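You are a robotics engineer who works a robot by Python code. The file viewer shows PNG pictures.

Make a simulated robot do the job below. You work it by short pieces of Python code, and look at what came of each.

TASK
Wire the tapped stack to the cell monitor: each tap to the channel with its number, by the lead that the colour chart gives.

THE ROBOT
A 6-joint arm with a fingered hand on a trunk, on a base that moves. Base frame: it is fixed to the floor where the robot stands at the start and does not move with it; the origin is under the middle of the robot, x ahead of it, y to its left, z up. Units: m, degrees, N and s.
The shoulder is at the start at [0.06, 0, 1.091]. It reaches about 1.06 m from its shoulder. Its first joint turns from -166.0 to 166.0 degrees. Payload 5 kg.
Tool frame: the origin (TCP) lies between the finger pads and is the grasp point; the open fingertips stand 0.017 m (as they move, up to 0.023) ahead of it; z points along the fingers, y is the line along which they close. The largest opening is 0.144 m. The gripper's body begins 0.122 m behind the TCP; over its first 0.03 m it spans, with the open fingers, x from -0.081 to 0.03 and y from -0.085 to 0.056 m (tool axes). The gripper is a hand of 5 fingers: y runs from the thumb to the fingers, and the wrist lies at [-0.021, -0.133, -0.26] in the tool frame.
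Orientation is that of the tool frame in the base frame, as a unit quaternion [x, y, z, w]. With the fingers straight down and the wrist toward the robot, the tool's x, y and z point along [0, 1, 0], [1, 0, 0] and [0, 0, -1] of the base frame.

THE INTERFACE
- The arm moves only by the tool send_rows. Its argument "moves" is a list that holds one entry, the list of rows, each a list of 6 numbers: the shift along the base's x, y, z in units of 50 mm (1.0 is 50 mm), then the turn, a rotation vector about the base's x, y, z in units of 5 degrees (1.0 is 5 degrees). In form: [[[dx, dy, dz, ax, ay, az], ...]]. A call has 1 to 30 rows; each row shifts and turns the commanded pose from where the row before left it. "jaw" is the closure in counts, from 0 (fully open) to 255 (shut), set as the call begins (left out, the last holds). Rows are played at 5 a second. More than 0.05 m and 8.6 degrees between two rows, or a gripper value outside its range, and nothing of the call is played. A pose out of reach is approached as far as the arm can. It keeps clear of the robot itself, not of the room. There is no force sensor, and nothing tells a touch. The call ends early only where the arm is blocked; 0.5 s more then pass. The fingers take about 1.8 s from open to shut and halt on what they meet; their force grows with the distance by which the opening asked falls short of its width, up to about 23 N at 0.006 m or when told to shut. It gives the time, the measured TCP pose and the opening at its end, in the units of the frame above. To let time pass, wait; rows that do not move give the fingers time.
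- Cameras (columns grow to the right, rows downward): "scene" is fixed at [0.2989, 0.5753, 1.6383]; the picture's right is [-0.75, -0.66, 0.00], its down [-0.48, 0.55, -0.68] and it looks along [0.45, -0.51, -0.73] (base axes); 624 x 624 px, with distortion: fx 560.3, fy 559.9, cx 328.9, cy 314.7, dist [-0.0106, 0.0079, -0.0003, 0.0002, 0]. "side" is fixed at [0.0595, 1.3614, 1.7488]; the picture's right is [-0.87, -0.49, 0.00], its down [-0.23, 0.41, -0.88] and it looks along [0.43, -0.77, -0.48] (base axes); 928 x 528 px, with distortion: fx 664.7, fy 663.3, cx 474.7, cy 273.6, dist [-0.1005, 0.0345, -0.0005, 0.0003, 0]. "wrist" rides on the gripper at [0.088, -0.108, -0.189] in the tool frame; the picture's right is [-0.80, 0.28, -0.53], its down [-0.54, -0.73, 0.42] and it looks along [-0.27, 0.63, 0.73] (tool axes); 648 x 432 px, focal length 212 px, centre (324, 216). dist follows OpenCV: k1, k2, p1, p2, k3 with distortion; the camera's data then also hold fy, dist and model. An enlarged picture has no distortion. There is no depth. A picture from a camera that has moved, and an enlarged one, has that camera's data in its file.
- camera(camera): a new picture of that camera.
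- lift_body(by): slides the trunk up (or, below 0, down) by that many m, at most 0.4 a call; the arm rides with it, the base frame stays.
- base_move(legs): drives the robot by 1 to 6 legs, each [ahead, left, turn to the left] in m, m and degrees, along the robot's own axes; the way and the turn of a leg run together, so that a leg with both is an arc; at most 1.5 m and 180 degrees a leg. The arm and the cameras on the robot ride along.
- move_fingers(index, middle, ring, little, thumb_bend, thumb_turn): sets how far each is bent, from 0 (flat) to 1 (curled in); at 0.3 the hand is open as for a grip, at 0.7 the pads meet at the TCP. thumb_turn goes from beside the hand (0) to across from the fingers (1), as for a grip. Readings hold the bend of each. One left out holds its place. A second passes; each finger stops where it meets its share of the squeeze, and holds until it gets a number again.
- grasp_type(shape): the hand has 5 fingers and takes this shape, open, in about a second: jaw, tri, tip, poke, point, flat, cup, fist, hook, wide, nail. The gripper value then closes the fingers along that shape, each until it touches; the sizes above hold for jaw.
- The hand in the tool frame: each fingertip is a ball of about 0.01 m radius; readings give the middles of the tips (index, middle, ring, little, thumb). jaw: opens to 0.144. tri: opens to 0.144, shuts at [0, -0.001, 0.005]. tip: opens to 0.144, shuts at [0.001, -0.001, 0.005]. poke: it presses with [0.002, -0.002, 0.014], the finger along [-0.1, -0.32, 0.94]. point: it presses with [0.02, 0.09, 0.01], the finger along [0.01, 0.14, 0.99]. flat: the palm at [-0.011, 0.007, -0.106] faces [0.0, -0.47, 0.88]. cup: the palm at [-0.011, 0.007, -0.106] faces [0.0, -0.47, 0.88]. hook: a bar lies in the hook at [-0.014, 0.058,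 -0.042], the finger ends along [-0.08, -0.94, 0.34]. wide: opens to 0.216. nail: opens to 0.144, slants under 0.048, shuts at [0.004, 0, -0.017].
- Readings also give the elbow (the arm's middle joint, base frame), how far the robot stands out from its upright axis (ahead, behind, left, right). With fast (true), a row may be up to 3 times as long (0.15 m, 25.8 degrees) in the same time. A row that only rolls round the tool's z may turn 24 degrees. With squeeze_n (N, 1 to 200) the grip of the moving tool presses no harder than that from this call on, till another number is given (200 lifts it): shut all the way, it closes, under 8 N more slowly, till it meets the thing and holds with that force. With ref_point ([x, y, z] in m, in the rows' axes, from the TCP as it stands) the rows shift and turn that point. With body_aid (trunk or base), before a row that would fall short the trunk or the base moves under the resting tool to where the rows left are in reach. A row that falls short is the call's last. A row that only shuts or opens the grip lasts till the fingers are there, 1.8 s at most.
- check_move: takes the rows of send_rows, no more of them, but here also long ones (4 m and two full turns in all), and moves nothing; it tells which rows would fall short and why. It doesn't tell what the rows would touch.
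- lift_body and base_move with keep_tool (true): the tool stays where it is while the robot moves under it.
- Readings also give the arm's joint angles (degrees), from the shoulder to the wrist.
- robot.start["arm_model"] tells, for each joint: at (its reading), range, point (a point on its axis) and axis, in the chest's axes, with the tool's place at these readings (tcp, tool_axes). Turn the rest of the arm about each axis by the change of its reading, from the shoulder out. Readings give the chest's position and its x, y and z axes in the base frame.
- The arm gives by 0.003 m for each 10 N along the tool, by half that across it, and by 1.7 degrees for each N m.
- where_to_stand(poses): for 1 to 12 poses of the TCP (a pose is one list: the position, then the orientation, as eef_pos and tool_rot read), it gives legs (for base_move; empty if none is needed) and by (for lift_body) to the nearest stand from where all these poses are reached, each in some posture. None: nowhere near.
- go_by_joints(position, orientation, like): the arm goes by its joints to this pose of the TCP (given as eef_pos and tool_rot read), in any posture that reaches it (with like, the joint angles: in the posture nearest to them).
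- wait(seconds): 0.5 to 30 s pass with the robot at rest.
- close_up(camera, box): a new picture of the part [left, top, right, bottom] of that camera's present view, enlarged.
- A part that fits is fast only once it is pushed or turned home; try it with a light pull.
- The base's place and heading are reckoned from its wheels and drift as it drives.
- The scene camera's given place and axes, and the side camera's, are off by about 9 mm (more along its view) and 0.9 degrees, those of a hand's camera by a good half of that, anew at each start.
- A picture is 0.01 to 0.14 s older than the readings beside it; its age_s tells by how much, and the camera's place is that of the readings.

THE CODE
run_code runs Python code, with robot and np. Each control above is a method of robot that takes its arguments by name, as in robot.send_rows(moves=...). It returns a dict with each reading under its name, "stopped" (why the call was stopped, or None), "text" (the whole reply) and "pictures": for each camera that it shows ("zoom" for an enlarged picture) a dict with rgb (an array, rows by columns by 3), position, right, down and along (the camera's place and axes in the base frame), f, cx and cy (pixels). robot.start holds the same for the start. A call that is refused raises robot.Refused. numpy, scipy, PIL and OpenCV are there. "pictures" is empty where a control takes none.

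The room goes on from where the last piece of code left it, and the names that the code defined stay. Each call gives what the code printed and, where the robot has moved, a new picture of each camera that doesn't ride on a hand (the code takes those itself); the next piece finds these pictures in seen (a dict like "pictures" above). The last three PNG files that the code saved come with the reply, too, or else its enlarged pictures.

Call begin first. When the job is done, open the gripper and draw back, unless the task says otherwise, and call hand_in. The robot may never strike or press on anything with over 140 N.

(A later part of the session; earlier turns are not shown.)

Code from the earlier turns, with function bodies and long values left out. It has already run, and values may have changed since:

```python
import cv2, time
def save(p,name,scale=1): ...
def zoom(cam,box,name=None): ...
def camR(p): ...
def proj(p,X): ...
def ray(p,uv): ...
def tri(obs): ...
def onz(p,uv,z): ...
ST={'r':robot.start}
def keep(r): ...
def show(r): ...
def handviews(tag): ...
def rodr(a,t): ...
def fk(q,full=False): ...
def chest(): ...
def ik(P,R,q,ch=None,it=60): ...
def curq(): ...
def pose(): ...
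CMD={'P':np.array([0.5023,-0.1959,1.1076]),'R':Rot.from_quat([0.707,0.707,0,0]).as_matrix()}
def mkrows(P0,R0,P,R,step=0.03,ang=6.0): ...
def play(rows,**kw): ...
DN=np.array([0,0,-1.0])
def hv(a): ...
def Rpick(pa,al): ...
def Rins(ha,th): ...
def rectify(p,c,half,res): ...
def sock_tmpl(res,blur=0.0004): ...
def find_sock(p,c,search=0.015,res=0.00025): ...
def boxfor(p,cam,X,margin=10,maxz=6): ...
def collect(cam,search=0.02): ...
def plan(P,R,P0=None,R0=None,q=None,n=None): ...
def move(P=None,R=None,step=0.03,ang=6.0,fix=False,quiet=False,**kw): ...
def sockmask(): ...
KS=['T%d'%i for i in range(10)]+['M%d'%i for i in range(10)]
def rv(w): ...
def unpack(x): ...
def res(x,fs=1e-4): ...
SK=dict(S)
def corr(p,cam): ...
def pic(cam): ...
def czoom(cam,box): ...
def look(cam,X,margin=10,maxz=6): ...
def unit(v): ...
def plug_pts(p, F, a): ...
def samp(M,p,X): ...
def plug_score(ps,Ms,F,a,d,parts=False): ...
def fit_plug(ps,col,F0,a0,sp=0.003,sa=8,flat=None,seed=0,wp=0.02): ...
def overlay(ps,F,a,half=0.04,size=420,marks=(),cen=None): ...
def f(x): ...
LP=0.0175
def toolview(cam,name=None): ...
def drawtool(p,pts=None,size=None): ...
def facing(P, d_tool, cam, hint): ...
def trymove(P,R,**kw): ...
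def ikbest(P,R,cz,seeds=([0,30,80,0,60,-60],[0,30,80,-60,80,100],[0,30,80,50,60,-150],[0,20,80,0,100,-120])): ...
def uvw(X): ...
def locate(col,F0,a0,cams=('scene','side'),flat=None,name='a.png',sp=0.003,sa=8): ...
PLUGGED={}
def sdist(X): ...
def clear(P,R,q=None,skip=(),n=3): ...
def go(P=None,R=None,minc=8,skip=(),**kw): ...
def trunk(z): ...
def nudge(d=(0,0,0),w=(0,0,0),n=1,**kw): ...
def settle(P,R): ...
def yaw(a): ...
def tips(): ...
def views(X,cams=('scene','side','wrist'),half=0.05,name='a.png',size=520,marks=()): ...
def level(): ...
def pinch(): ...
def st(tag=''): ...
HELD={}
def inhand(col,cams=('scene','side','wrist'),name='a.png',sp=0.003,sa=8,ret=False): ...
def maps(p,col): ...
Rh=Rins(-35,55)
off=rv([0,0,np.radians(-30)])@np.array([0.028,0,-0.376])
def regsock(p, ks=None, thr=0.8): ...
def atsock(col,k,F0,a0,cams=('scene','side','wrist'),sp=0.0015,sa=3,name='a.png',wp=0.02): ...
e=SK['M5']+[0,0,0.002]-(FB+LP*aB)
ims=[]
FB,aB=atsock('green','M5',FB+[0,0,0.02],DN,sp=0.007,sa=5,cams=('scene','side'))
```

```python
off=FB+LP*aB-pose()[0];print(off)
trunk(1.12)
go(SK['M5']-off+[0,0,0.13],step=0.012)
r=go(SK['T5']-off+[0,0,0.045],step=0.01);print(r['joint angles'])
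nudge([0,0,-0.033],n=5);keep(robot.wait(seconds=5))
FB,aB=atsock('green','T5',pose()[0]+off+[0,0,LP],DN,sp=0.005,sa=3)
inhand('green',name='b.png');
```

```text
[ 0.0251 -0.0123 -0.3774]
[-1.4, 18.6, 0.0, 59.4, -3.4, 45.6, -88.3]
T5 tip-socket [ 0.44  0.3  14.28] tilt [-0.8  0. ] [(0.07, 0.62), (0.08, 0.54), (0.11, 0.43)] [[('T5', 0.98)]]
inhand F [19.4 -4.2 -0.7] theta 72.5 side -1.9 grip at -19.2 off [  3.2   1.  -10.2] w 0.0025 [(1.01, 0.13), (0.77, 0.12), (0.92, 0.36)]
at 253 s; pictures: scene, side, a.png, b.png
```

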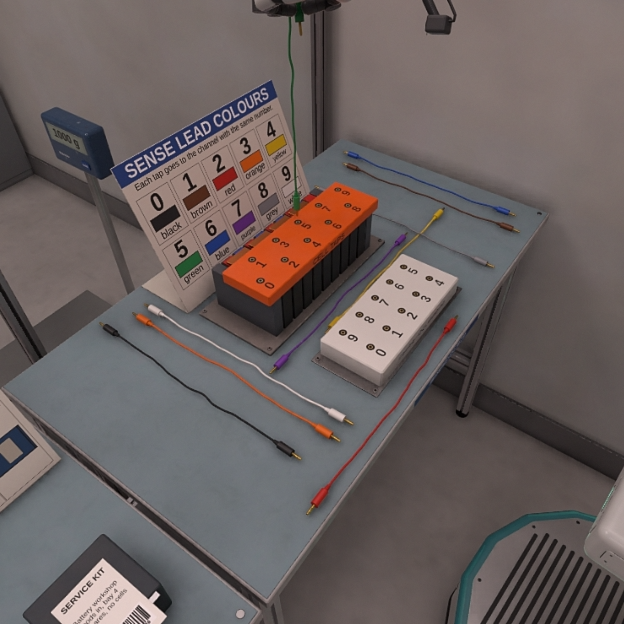

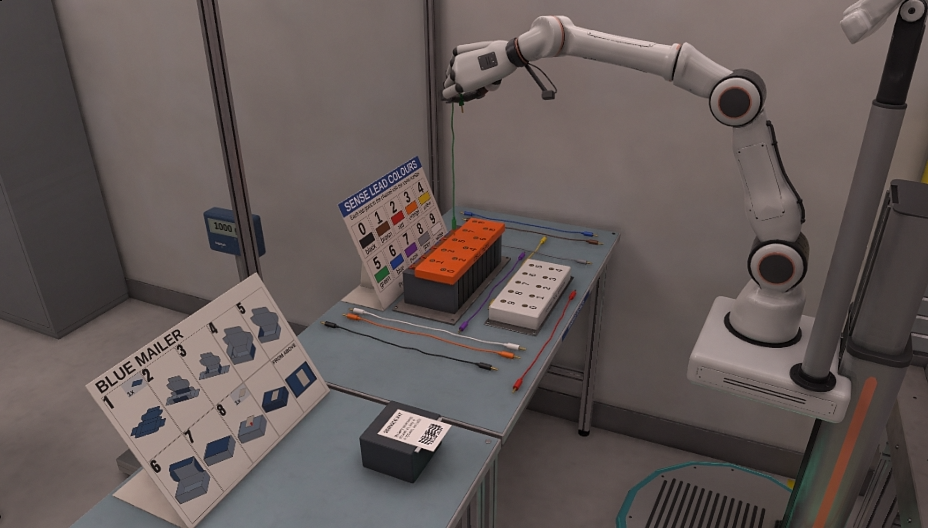

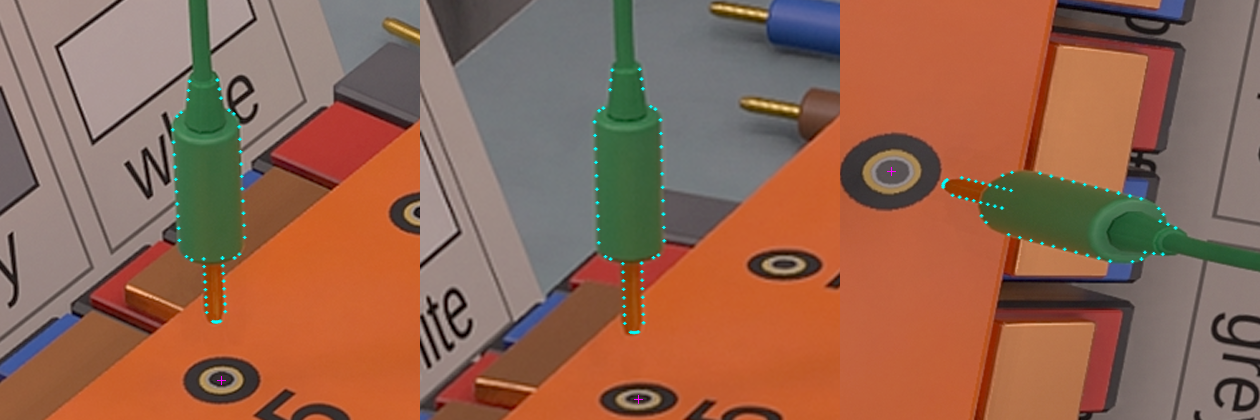

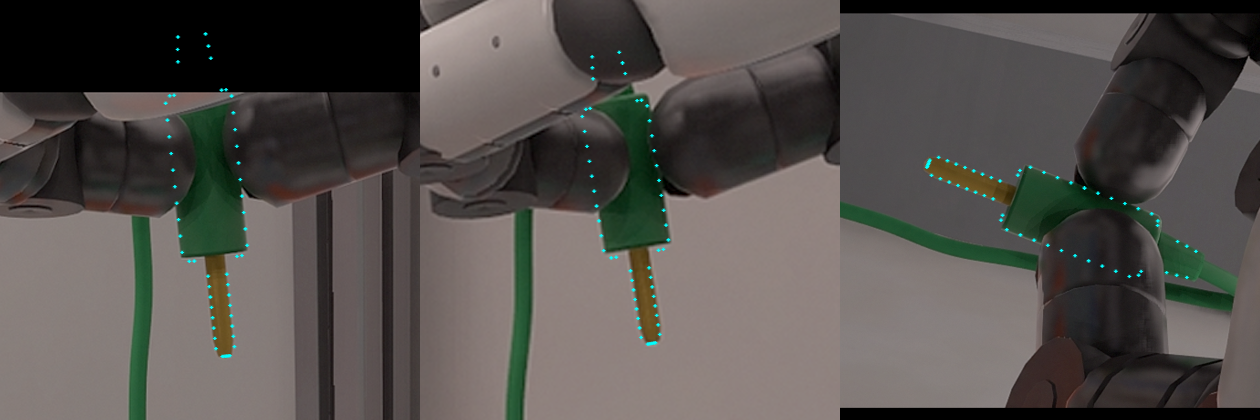

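```python
def dangle_in(col,k,FB,aB,tol=0.0006):
    ims=[]
    for it in range(5):
        e=SK[k]+[0,0,0.0025]-(FB+LP*aB)
        if it>0 and np.linalg.norm(e[:2])<tol and abs(e[2])<0.002: break
        g=np.array([0.7,0.7,1]) if it>0 else 1
        nudge(e*g,n=max(2,int(np.linalg.norm(e)/0.003)));keep(robot.wait(seconds=2.5));FB,aB=atsock(col,k,FB+e*g,aB)
    else:
        print('not aligned');return FB,aB
    ims.append(ST['im'])
    nudge([0,0,-0.014],n=10);keep(robot.wait(seconds=0.6));FB,aB=atsock(col,k,SK[k]+[0,0,LP-0.003],DN,sp=0.002,sa=5);ims.append(ST['im'])
    save(np.vstack(ims),'a.png');return FB,aB
FB,aB=dangle_in('green','T5',FB,aB)
```

```text
T5 tip-socket [-1.14  0.67  2.52] tilt [-0.6 -0.2] [(0.09, 0.61), (0.1, 0.51), (0.12, 0.42)] [[('T5', 0.82)]]
T5 tip-socket [-1.07  0.66  2.47] tilt [-0.5 -0.3] [(0.09, 0.6), (0.13, 0.53), (0.11, 0.41)] [[('T5', 0.82)]]
T5 tip-socket [-1.07  0.69  2.44] tilt [-0.6 -0.2] [(0.09, 0.6), (0.13, 0.52), (0.1, 0.41)] [[('T5', 0.82)]]
T5 tip-socket [-1.1   0.67  2.43] tilt [-0.7 -0.2] [(0.08, 0.6), (0.12, 0.53), (0.1, 0.42)] [[('T5', 0.82)]]
T5 tip-socket [-1.15  0.77  2.49] tilt [-0.6 -0.2] [(0.09, 0.6), (0.12, 0.53), (0.11, 0.41)] [[('T5', 0.82)]]
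not aligned
at 270 s; pictures: scene, side, a.png
```

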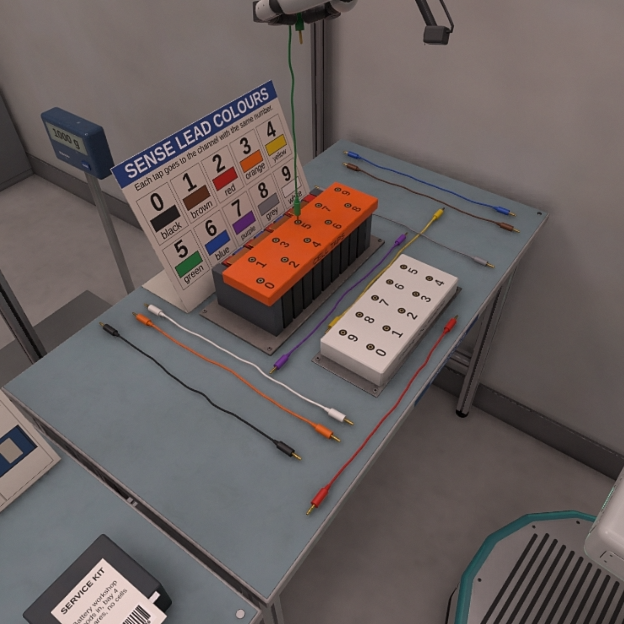

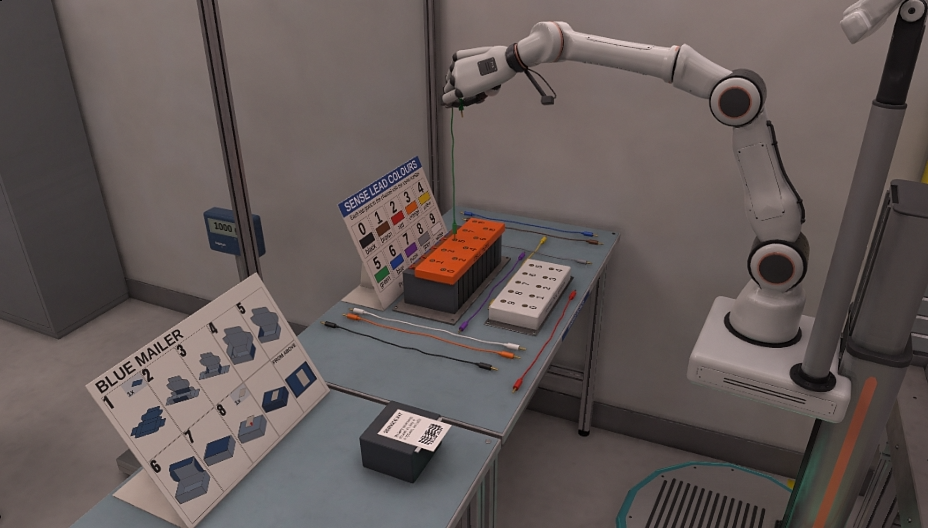

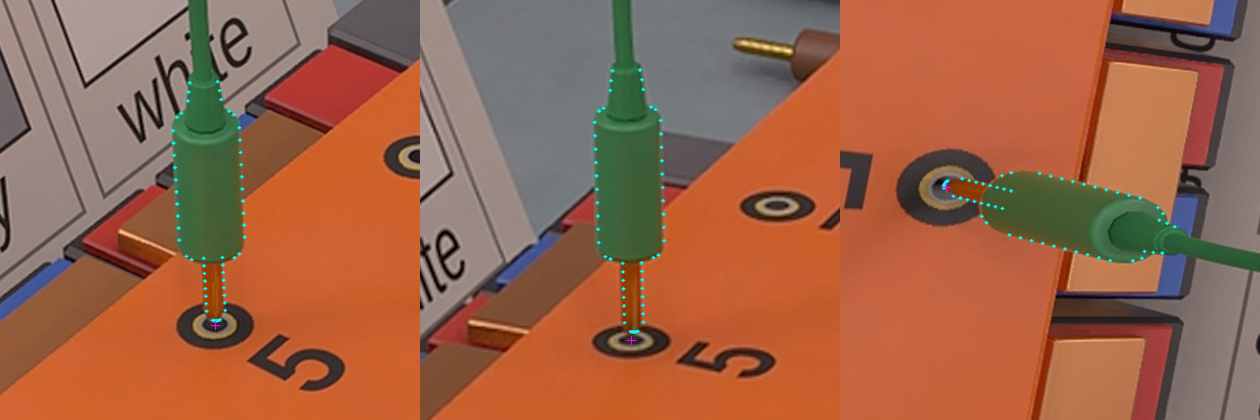

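```python
print(CMD['P'],pose()[0],FB+LP*aB-pose()[0],off)
for d in ([0.004,-0.003,0.003],[-0.004,0.003,-0.003]):
    r=nudge(d,n=3);print(r['t'],r['eef_pos']);keep(robot.wait(seconds=2.5));print(CMD['P'],pose()[0],ST['r']['joint angles']);FB,aB=atsock('green','T5',FB+d,aB,sp=0.003)
```

```text
[ 0.8894 -0.0378  1.3552] [ 0.8889 -0.0373  1.3569] [ 0.0218 -0.0099 -0.377 ] [ 0.0251 -0.0123 -0.3774]
270.6 [0.8929, -0.0401, 1.359]
[ 0.8934 -0.0408  1.3582] [ 0.8928 -0.04    1.3592] [-0.9, 17.6, 0.0, 66.7, 0.8, 38.4, -89.0]
T5 tip-socket [ 7.66 -4.75  4.9 ] tilt [-0.6  0.1] [(0.07, 0.61), (0.08, 0.54), (0.11, 0.42)] [[('T5', 0.97)]]
274.3 [0.8888, -0.0371, 1.3567]
[ 0.8894 -0.0378  1.3552] [ 0.8889 -0.037   1.3566] [-1.2, 17.0, 0.0, 67.9, 0.7, 37.6, -88.4]
T5 tip-socket [ 7.75 -4.7   5.01] tilt [-0.4  0.1] [(0.07, 0.63), (0.09, 0.53), (0.12, 0.43)] [[('T5', 0.98)]]
at 277 s; pictures: scene, side, a.png
```

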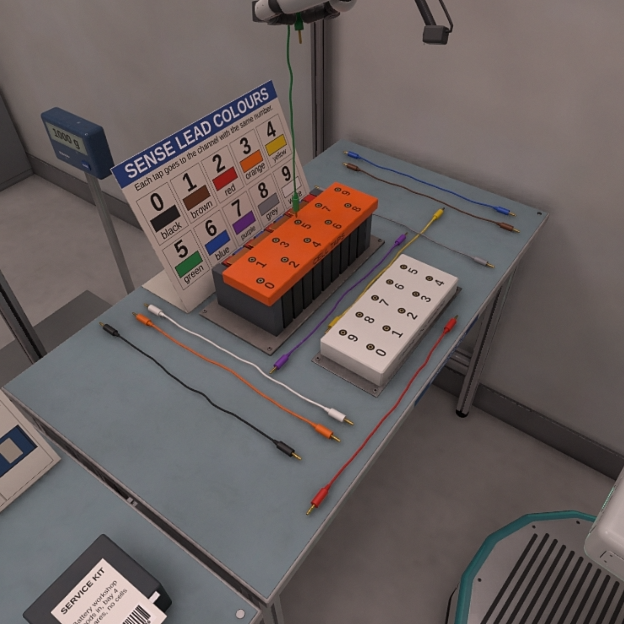

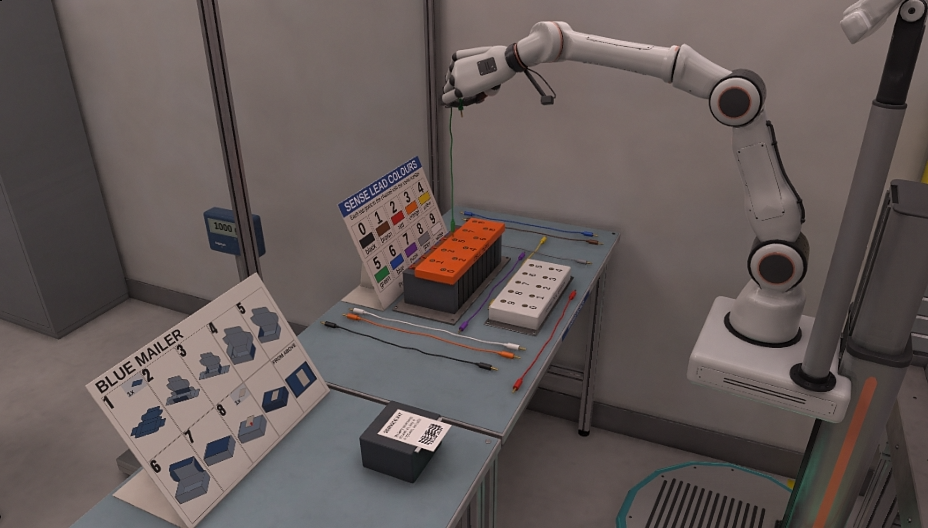

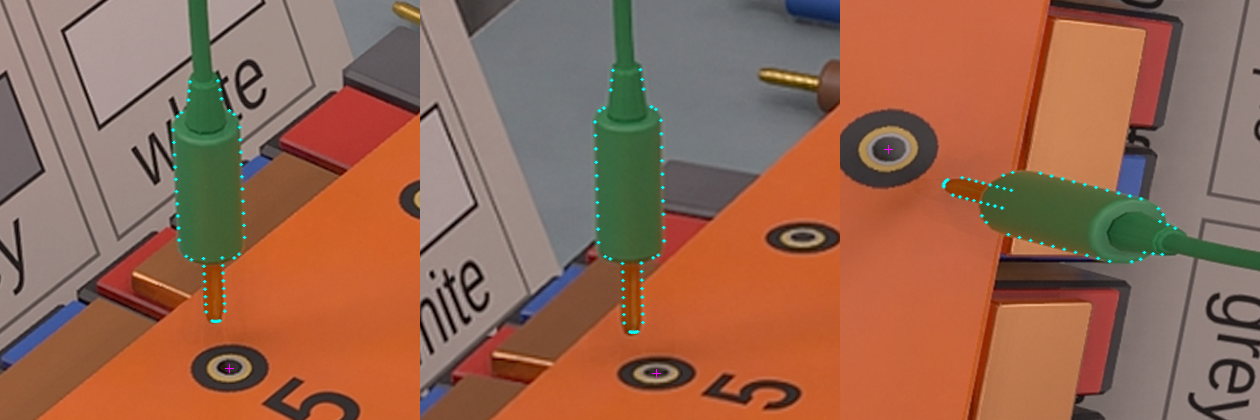

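```python
def multi(segs,**kw):
    rows=[]
    for d,n in segs:
        d=np.array(d,float);rows+=[list(map(float,np.r_[d/n/0.05,0,0,0]))]*n;CMD['P']=CMD['P']+d
    return play(rows,**kw)
def dangle_in(col,k,FB,aB,tol=0.0008,h=0.008,first=None):
    ims=[]
    for it in range(5):
        e=SK[k]+[0,0,h]-(FB+LP*aB)
        if it>0 and np.linalg.norm(e[:2])<tol: break
        if it==0 and first is not None: e=np.array(first)
        multi([([0,0,0.012],2),([e[0],e[1],0.003],6),([0,0,e[2]-0.015],5)]);keep(robot.wait(seconds=2.5));FB,aB=atsock(col,k,SK[k]+[0,0,h+LP],DN,sp=0.002)
    else:
        print('not aligned');return FB,aB
    ims.append(ST['im'])
    nudge([0,0,-(FB+LP*aB-SK[k])[2]-0.012],n=12);keep(robot.wait(seconds=0.6));FB,aB=atsock(col,k,SK[k]+[0,0,LP-0.003],DN,sp=0.002,sa=5);ims.append(ST['im'])
    save(np.vstack(ims),'a.png');return FB,aB
FB,aB=dangle_in('green','T5',FB,aB,first=[-0.0035,0.0017,0.006])
```

```text
T5 tip-socket [-1.3   1.28  9.11] tilt [-2.5  0.9] [(0.02, 0.6), (0.04, 0.5), (0.32, 0.41)] [[('T5', 0.96)]]
T5 tip-socket [-0.45 -0.78  7.21] tilt [-1.7  1.7] [(0.07, 0.59), (0.06, 0.53), (0.29, 0.38)] [[('T5', 0.95)]]
T5 tip-socket [ 2.66 -0.41  9.48] tilt [-0.8  0.2] [(0.07, 0.61), (0.08, 0.51), (0.13, 0.43)] [[('T5', 0.97)]]
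T5 tip-socket [-0.87  0.53  6.8 ] tilt [-0.5 -0.2] [(0.1, 0.61), (0.09, 0.53), (0.14, 0.42)] [[('T5', 0.93)]]
T5 tip-socket [-0.73  0.89  8.12] tilt [-1.6  0.1] [(0.05, 0.62), (0.05, 0.53), (0.29, 0.42)] [[('T5', 0.95)]]
not aligned
at 307 s; pictures: scene, side, a.png
```

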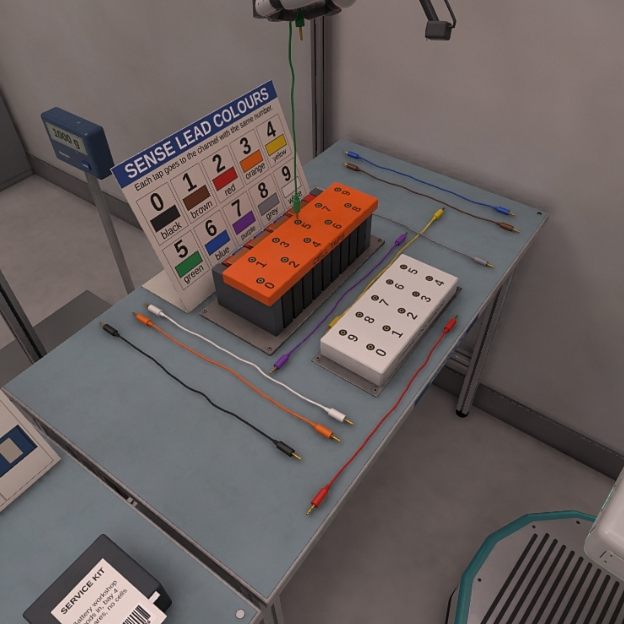

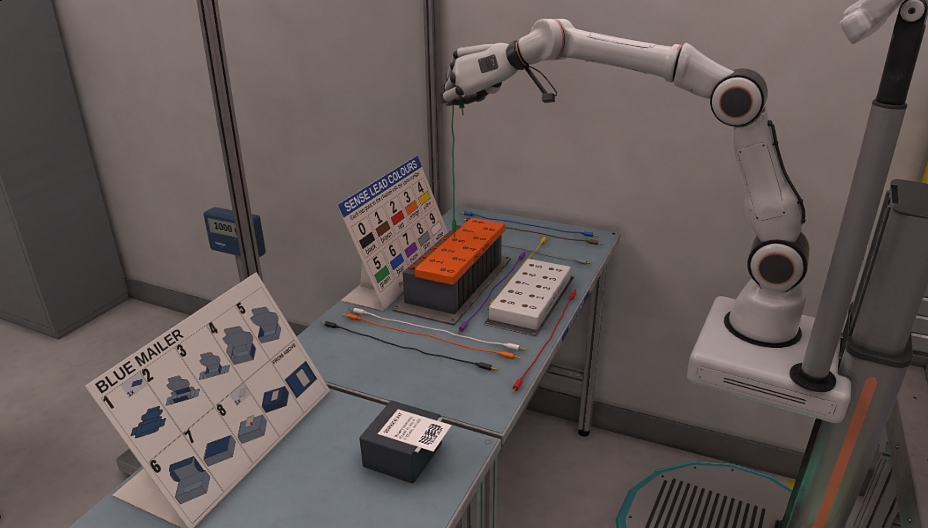

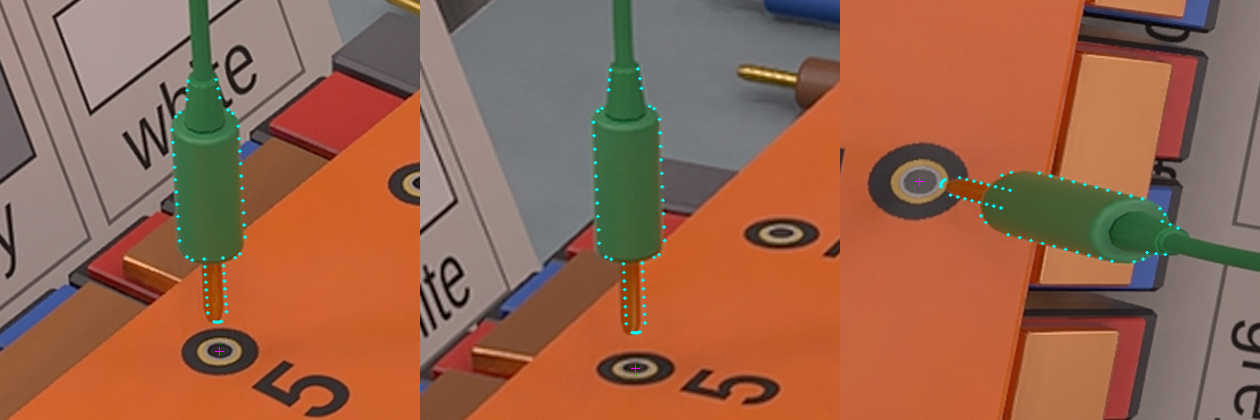

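```python
def plug_score(ps,Ms,F,a,d,parts=False):
    tot=0;pp=[]
    for p,M in zip(ps,Ms):
        X,N,K=plug_pts(p,F,a);dd=max(d,0.9*np.linalg.norm(F[0]-p['position'])/p['f'])
        di=np.where(K==0,min(dd,0.0018),dd)[None,:,None]
        I=samp(M,p,X-di*N);O=samp(M,p,X+dd*N);e=np.linalg.norm(I[...,2:]-O[...,2:],axis=-1);e=e/(e+15)
        if FITMODE['lid']:
            dk=np.tanh((O[...,2]-I[...,2])/6);red=1/(1+np.exp(-(I[...,4]-15)/5));g=red*(0.6*dk+0.5*e)
        else: g=(I[...,0]-O[...,0])*0.5+e*(0.2+0.8*I[...,0])
        b=(I[...,1]-O[...,1])*0.4+e*(0.2+0.8*I[...,1])
        if FITMODE['zmin'] is not None: g=g*(X[...,2]>FITMODE['zmin'])
        s0=g[:,K==0].mean(1);s1=b[:,K==1].mean(1);tot=tot+s0*FITMODE['wpin']+s1;pp.append((round(float(s0[0]),2),round(float(s1[0]),2)))
    return pp if parts else tot
FITMODE=dict(lid=False,zmin=None,wpin=1.0)
def atsock(col,k,F0,a0,cams=('scene','side','wrist'),sp=0.0015,sa=3,name='a.png',wp=0.02,wpin=1.0):
    ps=[look(c,[F0+0.02*a0,F0-0.04*a0,SK[k]],12) for c in cams];ps=[regsock(p) if p['cam']=='wrist' else p for p in ps]
    FITMODE.update(lid=k[0]=='T',wpin=wpin)
    try: F,a,sc=fit_plug(ps,col,F0,a0,sp,sa,wp=wp)
    finally: FITMODE.update(lid=False,wpin=1.0)
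    ST['im']=overlay(ps,F,a,marks=[SK[k]]);ST['ps']=ps
    if name: save(ST['im'],name)
    print(k,'tip-socket',((F+LP*a-SK[k])*1e3).round(2),'tilt',np.degrees(a[:2]).round(1),sc,[p.get('reg') for p in ps if p['cam']=='wrist']);return F,a
FB,aB=atsock('green','T5',FB,DN,sa=1.5);ims=[ST['im']]
nudge([0.0002,-0.0003,-0.02],n=14);keep(robot.wait(seconds=0.6));FB,aB=atsock('green','T5',SK['T5']+[0,0,LP-0.003],DN,sp=0.002,sa=5,wpin=0.3);ims.append(ST['im']);save(np.vstack(ims),'a.png')
```

```text
T5 tip-socket [0.21 0.82 7.7 ] tilt [-0.4  0.1] [(0.7, 0.59), (0.73, 0.5), (0.46, 0.4)] [[('T5', 0.95)]]
T5 tip-socket [ 0.06 -0.55 -3.48] tilt [-1.7  3.6] [(0.2, 0.6), (0.45, 0.49), (0.33, 0.4)] [[]]
at 310 s; pictures: scene, side, a.png
```

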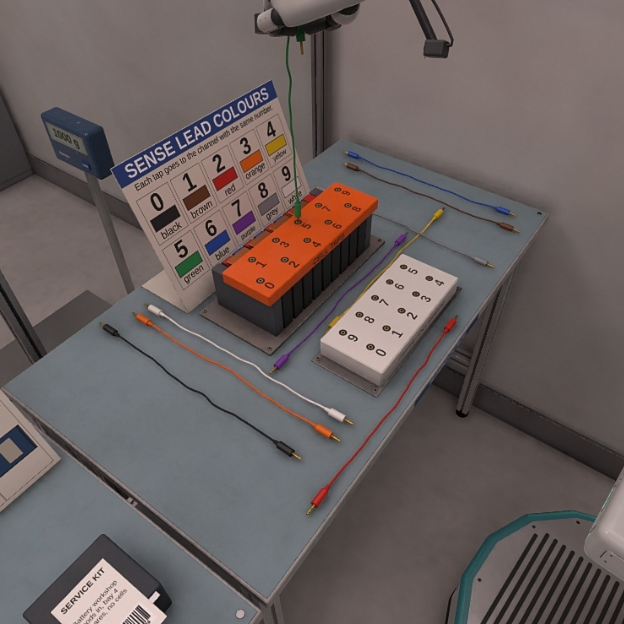

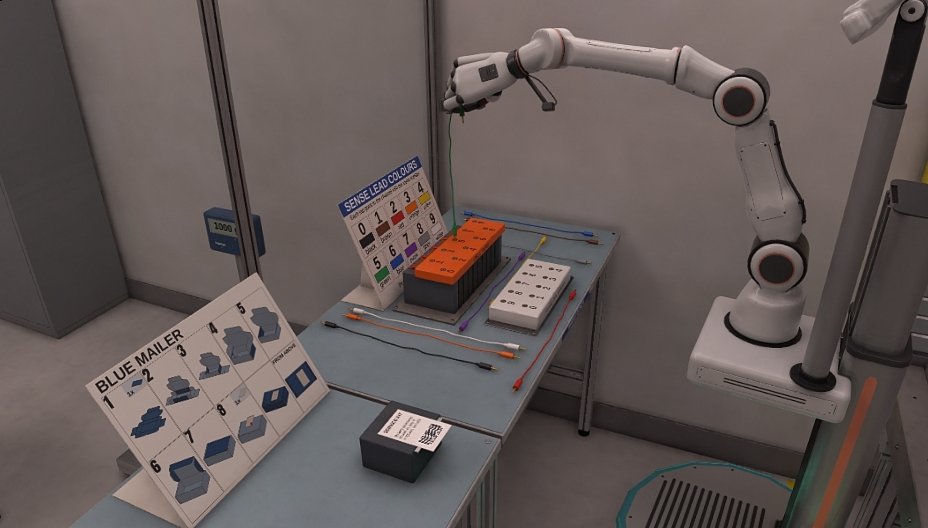

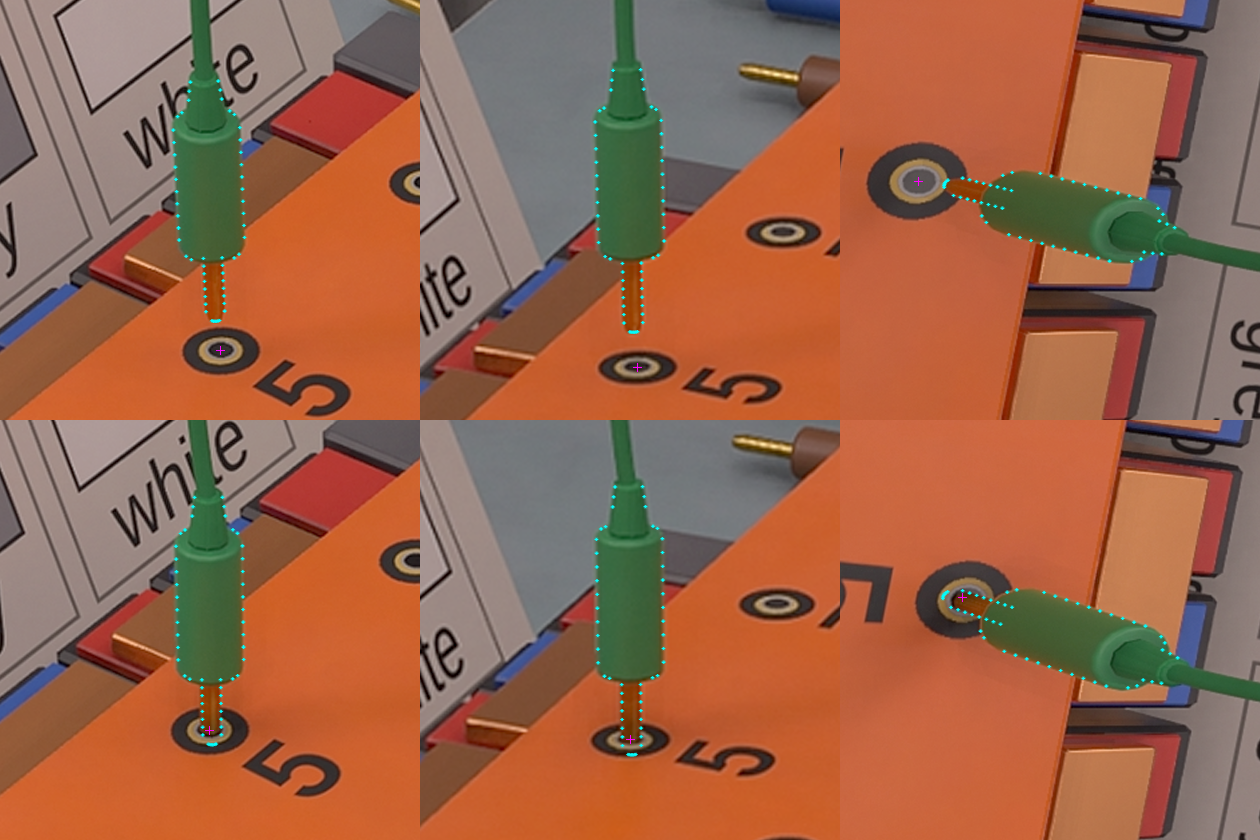

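```python
def align(R,a_tool,to=DN):
    u=R@a_tool;ax=np.cross(u,to);n=np.linalg.norm(ax)
    return R if n<1e-9 else rv(ax/n*np.arctan2(n,u@to))@R
def inspose(k,h,z=0.0):
    a=HELD['a'];R=align(Rins(h,np.degrees(np.arctan2(a[0],a[2]))),a)
    return SK[k]+[0,0,z]-R@(HELD['F']+LP*a),R
for h in (-15,-25,-35,-45):
    P,R=inspose('M5',h,-0.008)
    print(h,clear(P,R,n=5),[(lambda q:None if q is None else q.round().astype(int).tolist())(ikbest(P,R,cz,([10,10,110,40,40,-140],))) for cz in (0.7,0.8,0.9)])
go([0.80,-0.02,1.26],Rins(-30,55),step=0.012);trunk(0.92)
r=go([0.72,-0.04,1.15],step=0.012);r=go([0.70,-0.10,1.04],step=0.012);keep(robot.wait(seconds=0.5));print(r['joint angles'])
inhand('green');views([0.83,-0.08,1.0],half=0.15,name='b.png',size=600);
```

```text
-15 [(17, 'tIP', 'monitor'), (18, 'itip', 'monitor'), (19, 'ttip', 'monitor'), (21, 'iDIP', 'monitor'), (21, 'thenar', 'monitor')] [None, None, None]
-25 [(16, 'tIP', 'monitor'), (18, 'itip', 'monitor'), (19, 'ttip', 'monitor'), (21, 'iDIP', 'monitor'), (21, 'tMCP', 'monitor')] [None, None, None]
-35 [(16, 'tIP', 'monitor'), (18, 'itip', 'monitor'), (19, 'ttip', 'monitor'), (21, 'iDIP', 'monitor'), (21, 'tMCP', 'monitor')] [[14, -13, 114, 76, 19, -166], None, None]
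-45 [(16, 'tIP', 'monitor'), (18, 'itip', 'monitor'), (19, 'ttip', 'monitor'), (21, 'iDIP', 'monitor'), (21, 'tMCP', 'monitor')] [None, None, None]
[11.1, -12.8, 0.0, 118.0, 49.3, 28.4, -139.5]
inhand F [18.8 -1.8 -2.3] theta 71.3 side -1.9 grip at -18.2 off [ 2.6 -0.9 -7.8] w 0.0033 [(0.02, 0.02), (0.85, 0.05), (1.02, 0.39)]
at 323 s; pictures: scene, side, a.png, b.png
```

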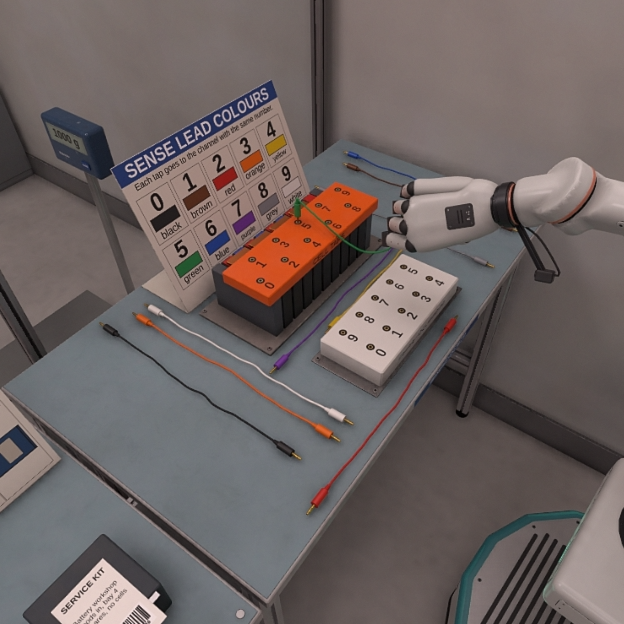

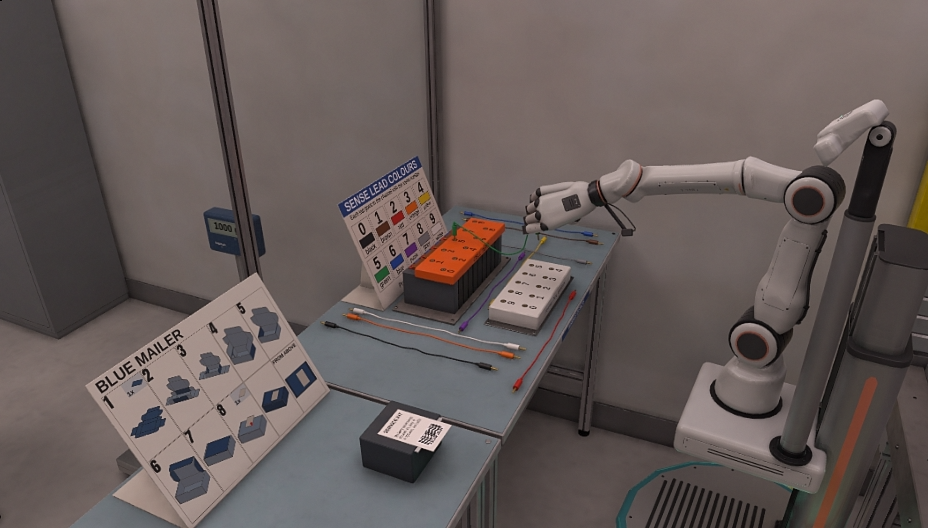

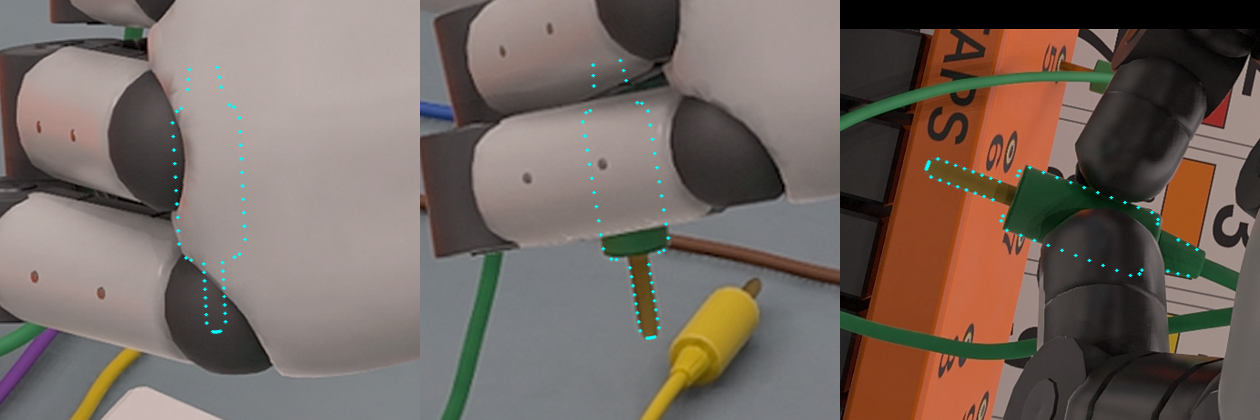

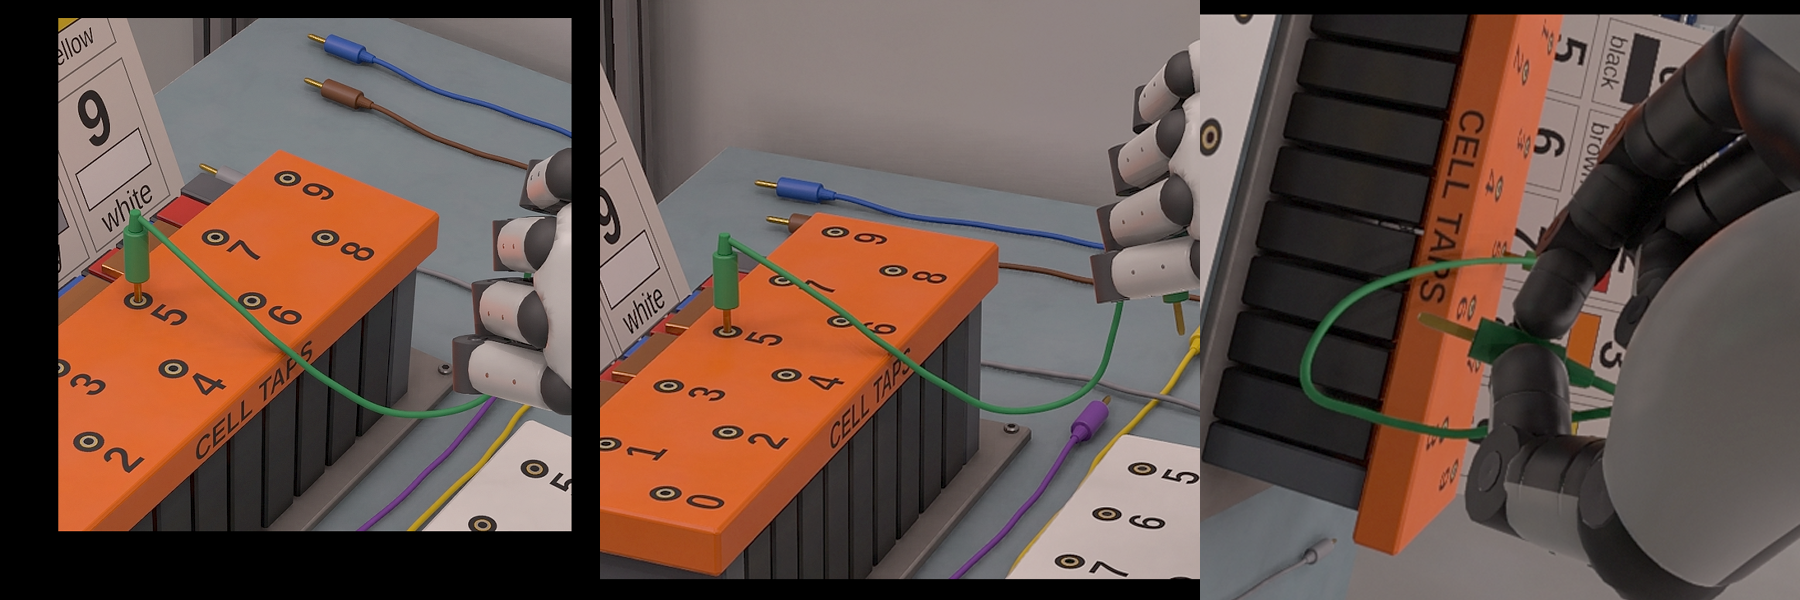

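```python
def iks(P,R,cz,seeds=None):
    c,C=chest();c=np.r_[c[:2],cz];out=[]
    for s in seeds or ([10,10,110,40,40,-140],[10,10,110,0,-40,-90],[10,10,110,-100,-40,20],[0,10,110,-40,40,-40]):
        q,ok=ik(P,R,s,(c,C),80)
        if ok and not any(np.abs(q-o).max()<3 for o in out): out.append(q)
    return out
for k in ('M5','M9','M4','M0'):
  for h in (-25,-40):
    P,R=inspose(k,h,-0.008);print(k,h)
    for cz in (0.62,0.7,0.9,1.05): print('   ',cz,[q.round().astype(int).tolist() for q in iks(P,R,cz)])
```

```text
M5 -25
    0.62 [[21, -10, 99, 54, 43, -158], [21, -10, 99, -103, -43, 45]]
    0.7 [[21, -10, 111, -89, -39, 25]]
    0.9 [[21, 1, 129, -47, -46, -22]]
    1.05 [[21, 21, 132, -25, -64, -41]]
M5 -40
    0.62 [[11, -13, 102, 26, 20, -114], [11, -13, 102, -144, -20, 76]]
    0.7 [[11, -13, 113, 63, 11, -147], [11, -13, 113, -111, -11, 38]]
    0.9 [[11, -2, 131, -11, -32, -54]]
    1.05 [[11, 19, 135, 4, -59, -56]]
M9 -25
    0.62 [[-13, -16, 104, -2, 18, -84]]
    0.7 [[-13, -16, 116, 8, 5, -87]]
    0.9 [[-13, -5, 135, 6, -31, -68]]
    1.05 [[-13, 17, 138, 15, -60, -60]]
M9 -40
    0.62 [[-23, -12, 101, -66, 33, -25]]
    0.7 [[-23, -12, 112, -86, 28, 0], [-23, -12, 112, 108, -28, -166]]
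    0.9 [[-23, -1, 131, 57, -39, -102], [-23, -1, 131, -143, 39, 58]]
    1.05 [[-23, 20, 134, 47, -62, -74]]
M4 -25
    0.62 [[25, -18, 106, 54, 48, -160], [25, -18, 106, -101, -48, 45]]
    0.7 [[25, -19, 118, -89, -44, 27]]
    0.9 [[25, -7, 137, -50, -50, -19]]
    1.05 [[25, 16, 141, -27, -69, -41]]
M4 -40
    0.62 [[13, -22, 109, 30, 23, -119], [13, -22, 109, -139, -23, 72]]
    0.7 [[13, -22, 121, 61, 15, -147], [13, -22, 121, -112, -15, 40]]
    0.9 [[13, -10, 140, -16, -33, -49]]
    1.05 [[13, 13, 144, 3, -64, -54]]
M0 -25
    0.62 [[-14, -25, 112, -8, 20, -79]]
    0.7 [[-14, -26, 123, -9, 7, -71]]
    0.9 [[-14, -14, 144, 10, -30, -71]]
    1.05 []
M0 -40
    0.62 [[-26, -21, 108, -69, 37, -25]]
    0.7 [[-26, -21, 120, -85, 32, -3], [-26, -21, 120, 111, -32, -166]]
    0.9 [[-26, -9, 139, 62, -42, -104], [-26, -9, 139, -140, 42, 55]]
    1.05 [[-26, 14, 143, 51, -66, -72]]
at 323 s; pictures: none, as the robot has not moved
```

```python
go([0.72,-0.13,1.0],Rins(-32,55),step=0.012)
trunk(0.63)
P,R=inspose('M5',-32,0.04);r=go(P,R,step=0.012,ang=4);print(r['joint angles'])
P,R=inspose('M5',-32,0.012);r=go(P,R,step=0.008);keep(robot.wait(seconds=0.5));st()
P,R=pose();FA,aA=atsock('green','M5',P+R@HELD['F'],R@HELD['a'],sp=0.002,sa=2)
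```

```text
[16.4, -10.7, 0.0, 94.7, 40.1, 34.9, -136.1]
 pinch [ 0.7211 -0.1518  0.9436] h 93.3 93.9 w 0.0034 [0.0041, 0.0113, -0.014] [0.0038, -0.0159, -0.0179] cmd-meas [-0.2 -1.9 -0.1] [-0.2 -0.1 -0.2]
M5 tip-socket [-1.1   0.6  11.27] tilt [-0.5  0.6] [(0.04, 0.04), (0.02, 0.02), (1.11, 0.39)] [[('M4', 0.95)]]
at 332 s; pictures: scene, side, a.png
```

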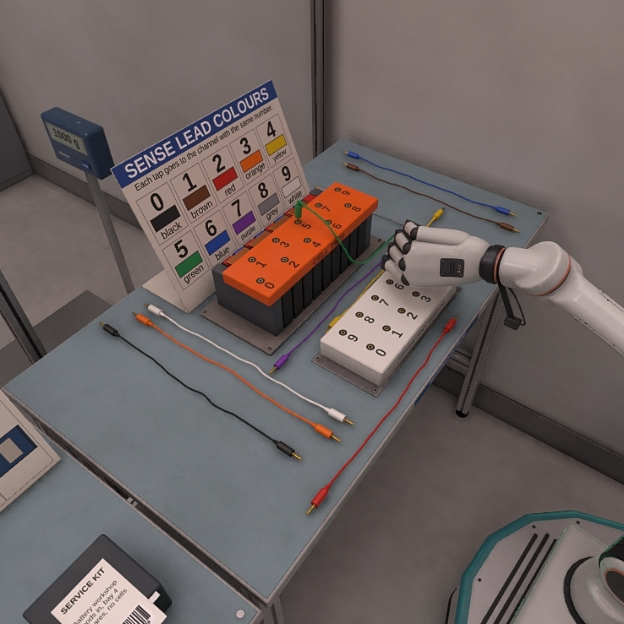

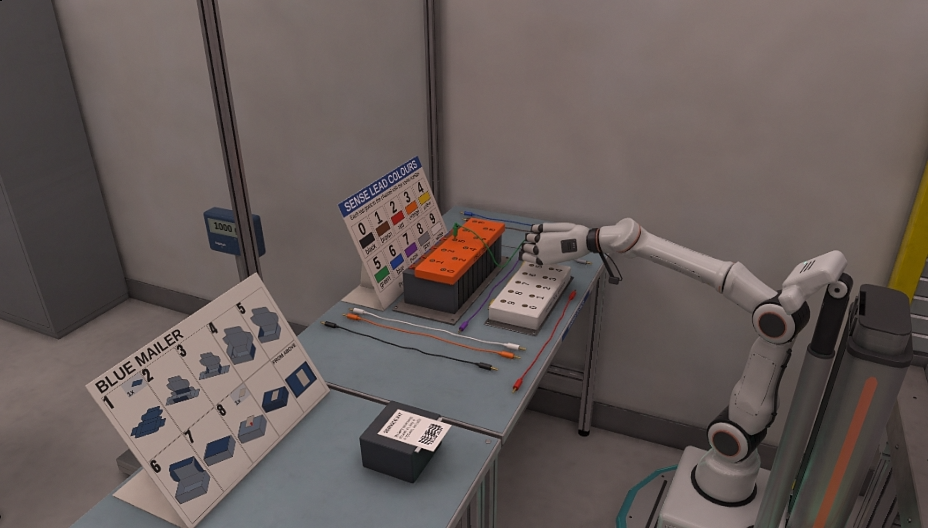

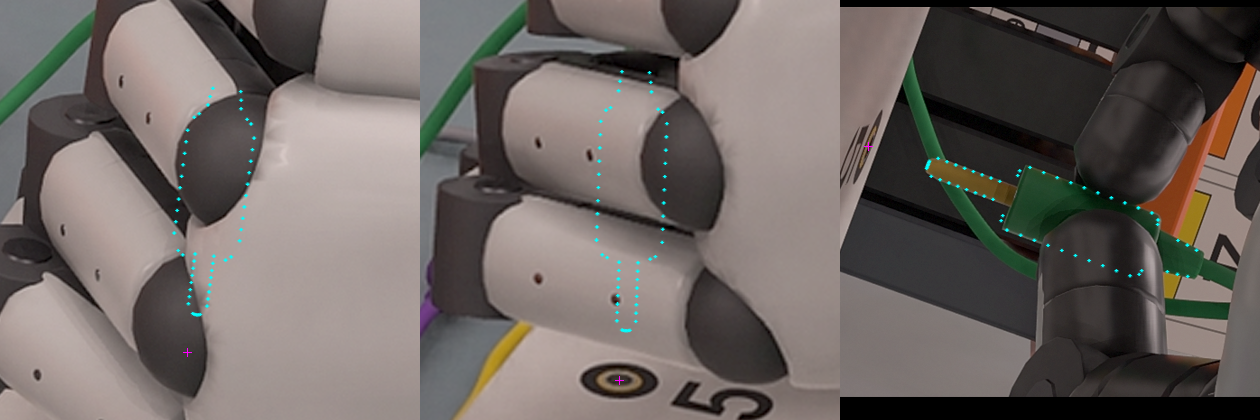

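```python
nudge([0.001,-0.0005,-0.009],n=4);keep(robot.wait(seconds=0.5));st()
FA,aA=atsock('green','M5',FA+[0.001,-0.0005,-0.009],aA,sp=0.0015,sa=2,cams=('side','wrist'))
save(overlay(ST['ps'],FA,aA,half=0.015,size=600,marks=[SK['M5']],cen=SK['M5']),'b.png')
```

```text
pinch [ 0.7223 -0.1538  0.9346] h 84.3 84.9 w 0.0033 [0.0041, 0.0113, -0.014] [0.0038, -0.0159, -0.0179] cmd-meas [-0.4 -0.4 -0.1] [-0.2 -0.1 -0.2]
M5 tip-socket [-0.84 -1.    2.58] tilt [-0.5 -0.2] [(0.02, 0.02), (1.12, 0.41)] [[]]
at 334 s; pictures: scene, side, a.png, b.png
```

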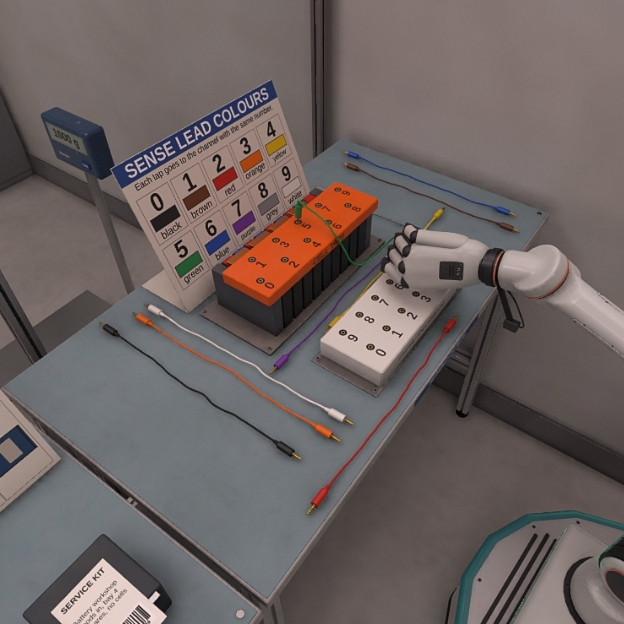

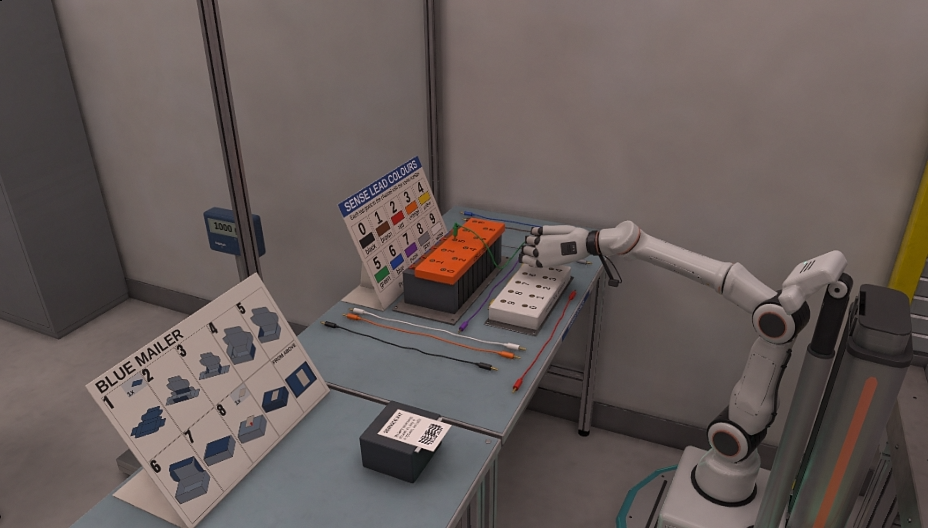

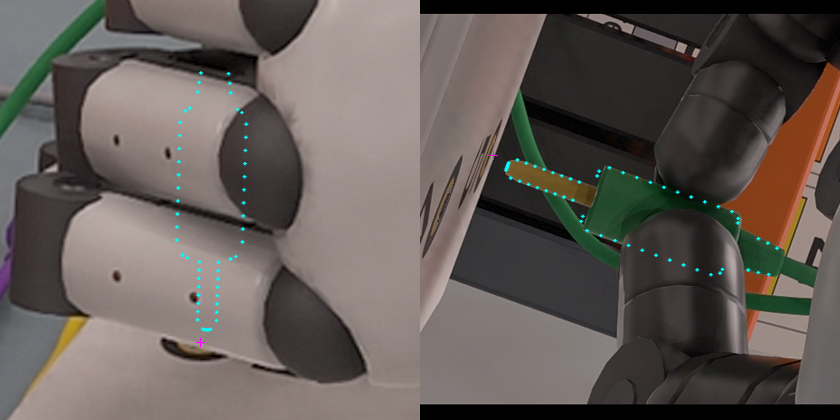

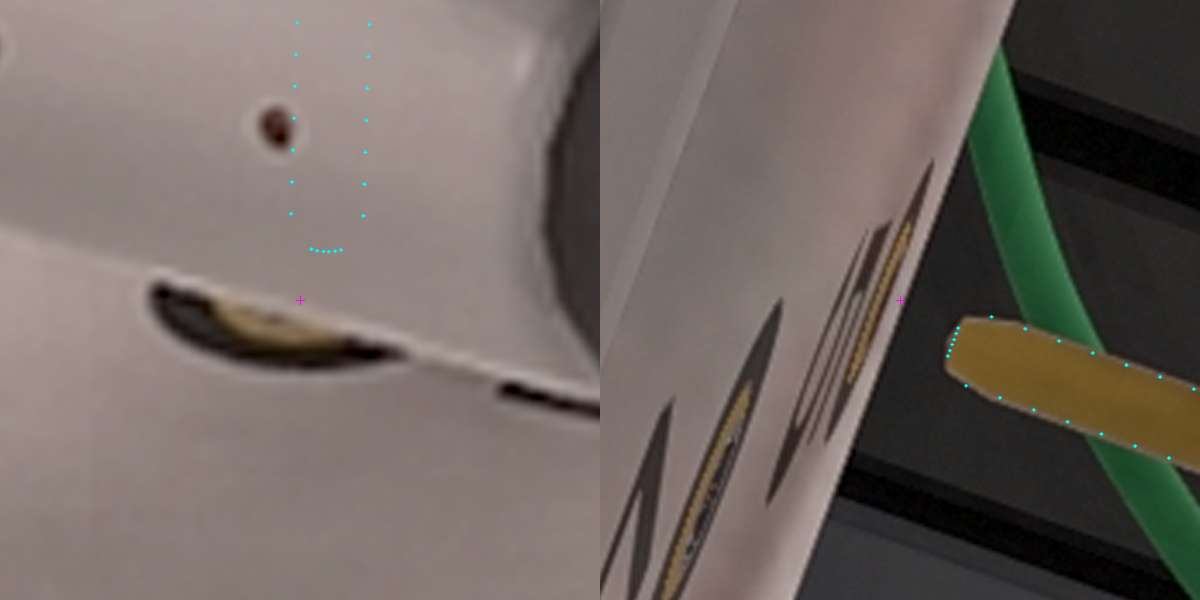

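```python
P,R=pose();tip=P+R@(HELD['F']+LP*HELD['a']);print((tip-SK['M5'])*1e3,(CMD['P']-P)*1e3)
w=ST['ps'][1];v=unit((SK['M5']-w['position'])*[1,1,0]);lf=np.cross([0,0,1],v);dep=(tip-SK['M5'])@v;print(v,dep)
def wz(k,half=0.03,size=500):
    p=look('wrist',[SK[k]+[0,0,0.045],SK[k]-[0,0,0.005]],12);c=proj(p,SK[k]+[0,0,0.015])[0];u=proj(p,SK[k]+[0,0,0.025])[0]-c
    kk=size/(2*half)*0.01/np.linalg.norm(u);an=np.degrees(np.arctan2(u[1],u[0]))+90
    A=cv2.getRotationMatrix2D((float(c[0]),float(c[1])),float(an),float(kk));A[:,2]+=size/2-c
    im=cv2.warpAffine(p['rgb'],A,(size,size),flags=cv2.INTER_CUBIC);return (255*(im/255.)**0.7).astype(np.uint8)
nudge(0.0006*lf-dep*v+[0,0,-0.002],n=2);st();ims=[wz('M5')]
for i in range(3):
    nudge([0,0,-0.0025],n=2);st();ims.append(wz('M5'))
save(np.hstack(ims),'a.png')
```

```text
[ 1.3074 -0.027   3.1069] [-0.3703 -0.3814 -0.0842]
[ 0.9985 -0.0543 -0.    ] 0.001306955062754577
 pinch [ 0.7202 -0.1526  0.9328] h 82.5 83.1 w 0.0033 [0.0041, 0.0113, -0.014] [0.0038, -0.0159, -0.0179] cmd-meas [ 0.5 -0.9 -0.3] [-0.2 -0.1 -0.2]
 pinch [ 0.72   -0.1529  0.9295] h 79.2 79.8 w 0.0033 [0.0041, 0.0113, -0.014] [0.0038, -0.0159, -0.0179] cmd-meas [ 0.7 -0.6  0.5] [-0.2 -0.1 -0.2]
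 pinch [ 0.7194 -0.1522  0.9269] h 76.5 77.2 w 0.0023 [0.0055, 0.0098, -0.0148] [0.0045, -0.0159, -0.0167] cmd-meas [ 0.8 -1.8 -0.5] [-0.2 -0.1 -0.2]
 pinch [ 0.7198 -0.1531  0.9263] h 75.9 76.6 w 0.0023 [0.0055, 0.0098, -0.0148] [0.0045, -0.0159, -0.0167] cmd-meas [ 0.4 -0.9 -2.4] [-0.2 -0.  -0.1]
at 337 s; pictures: scene, side, a.png
```

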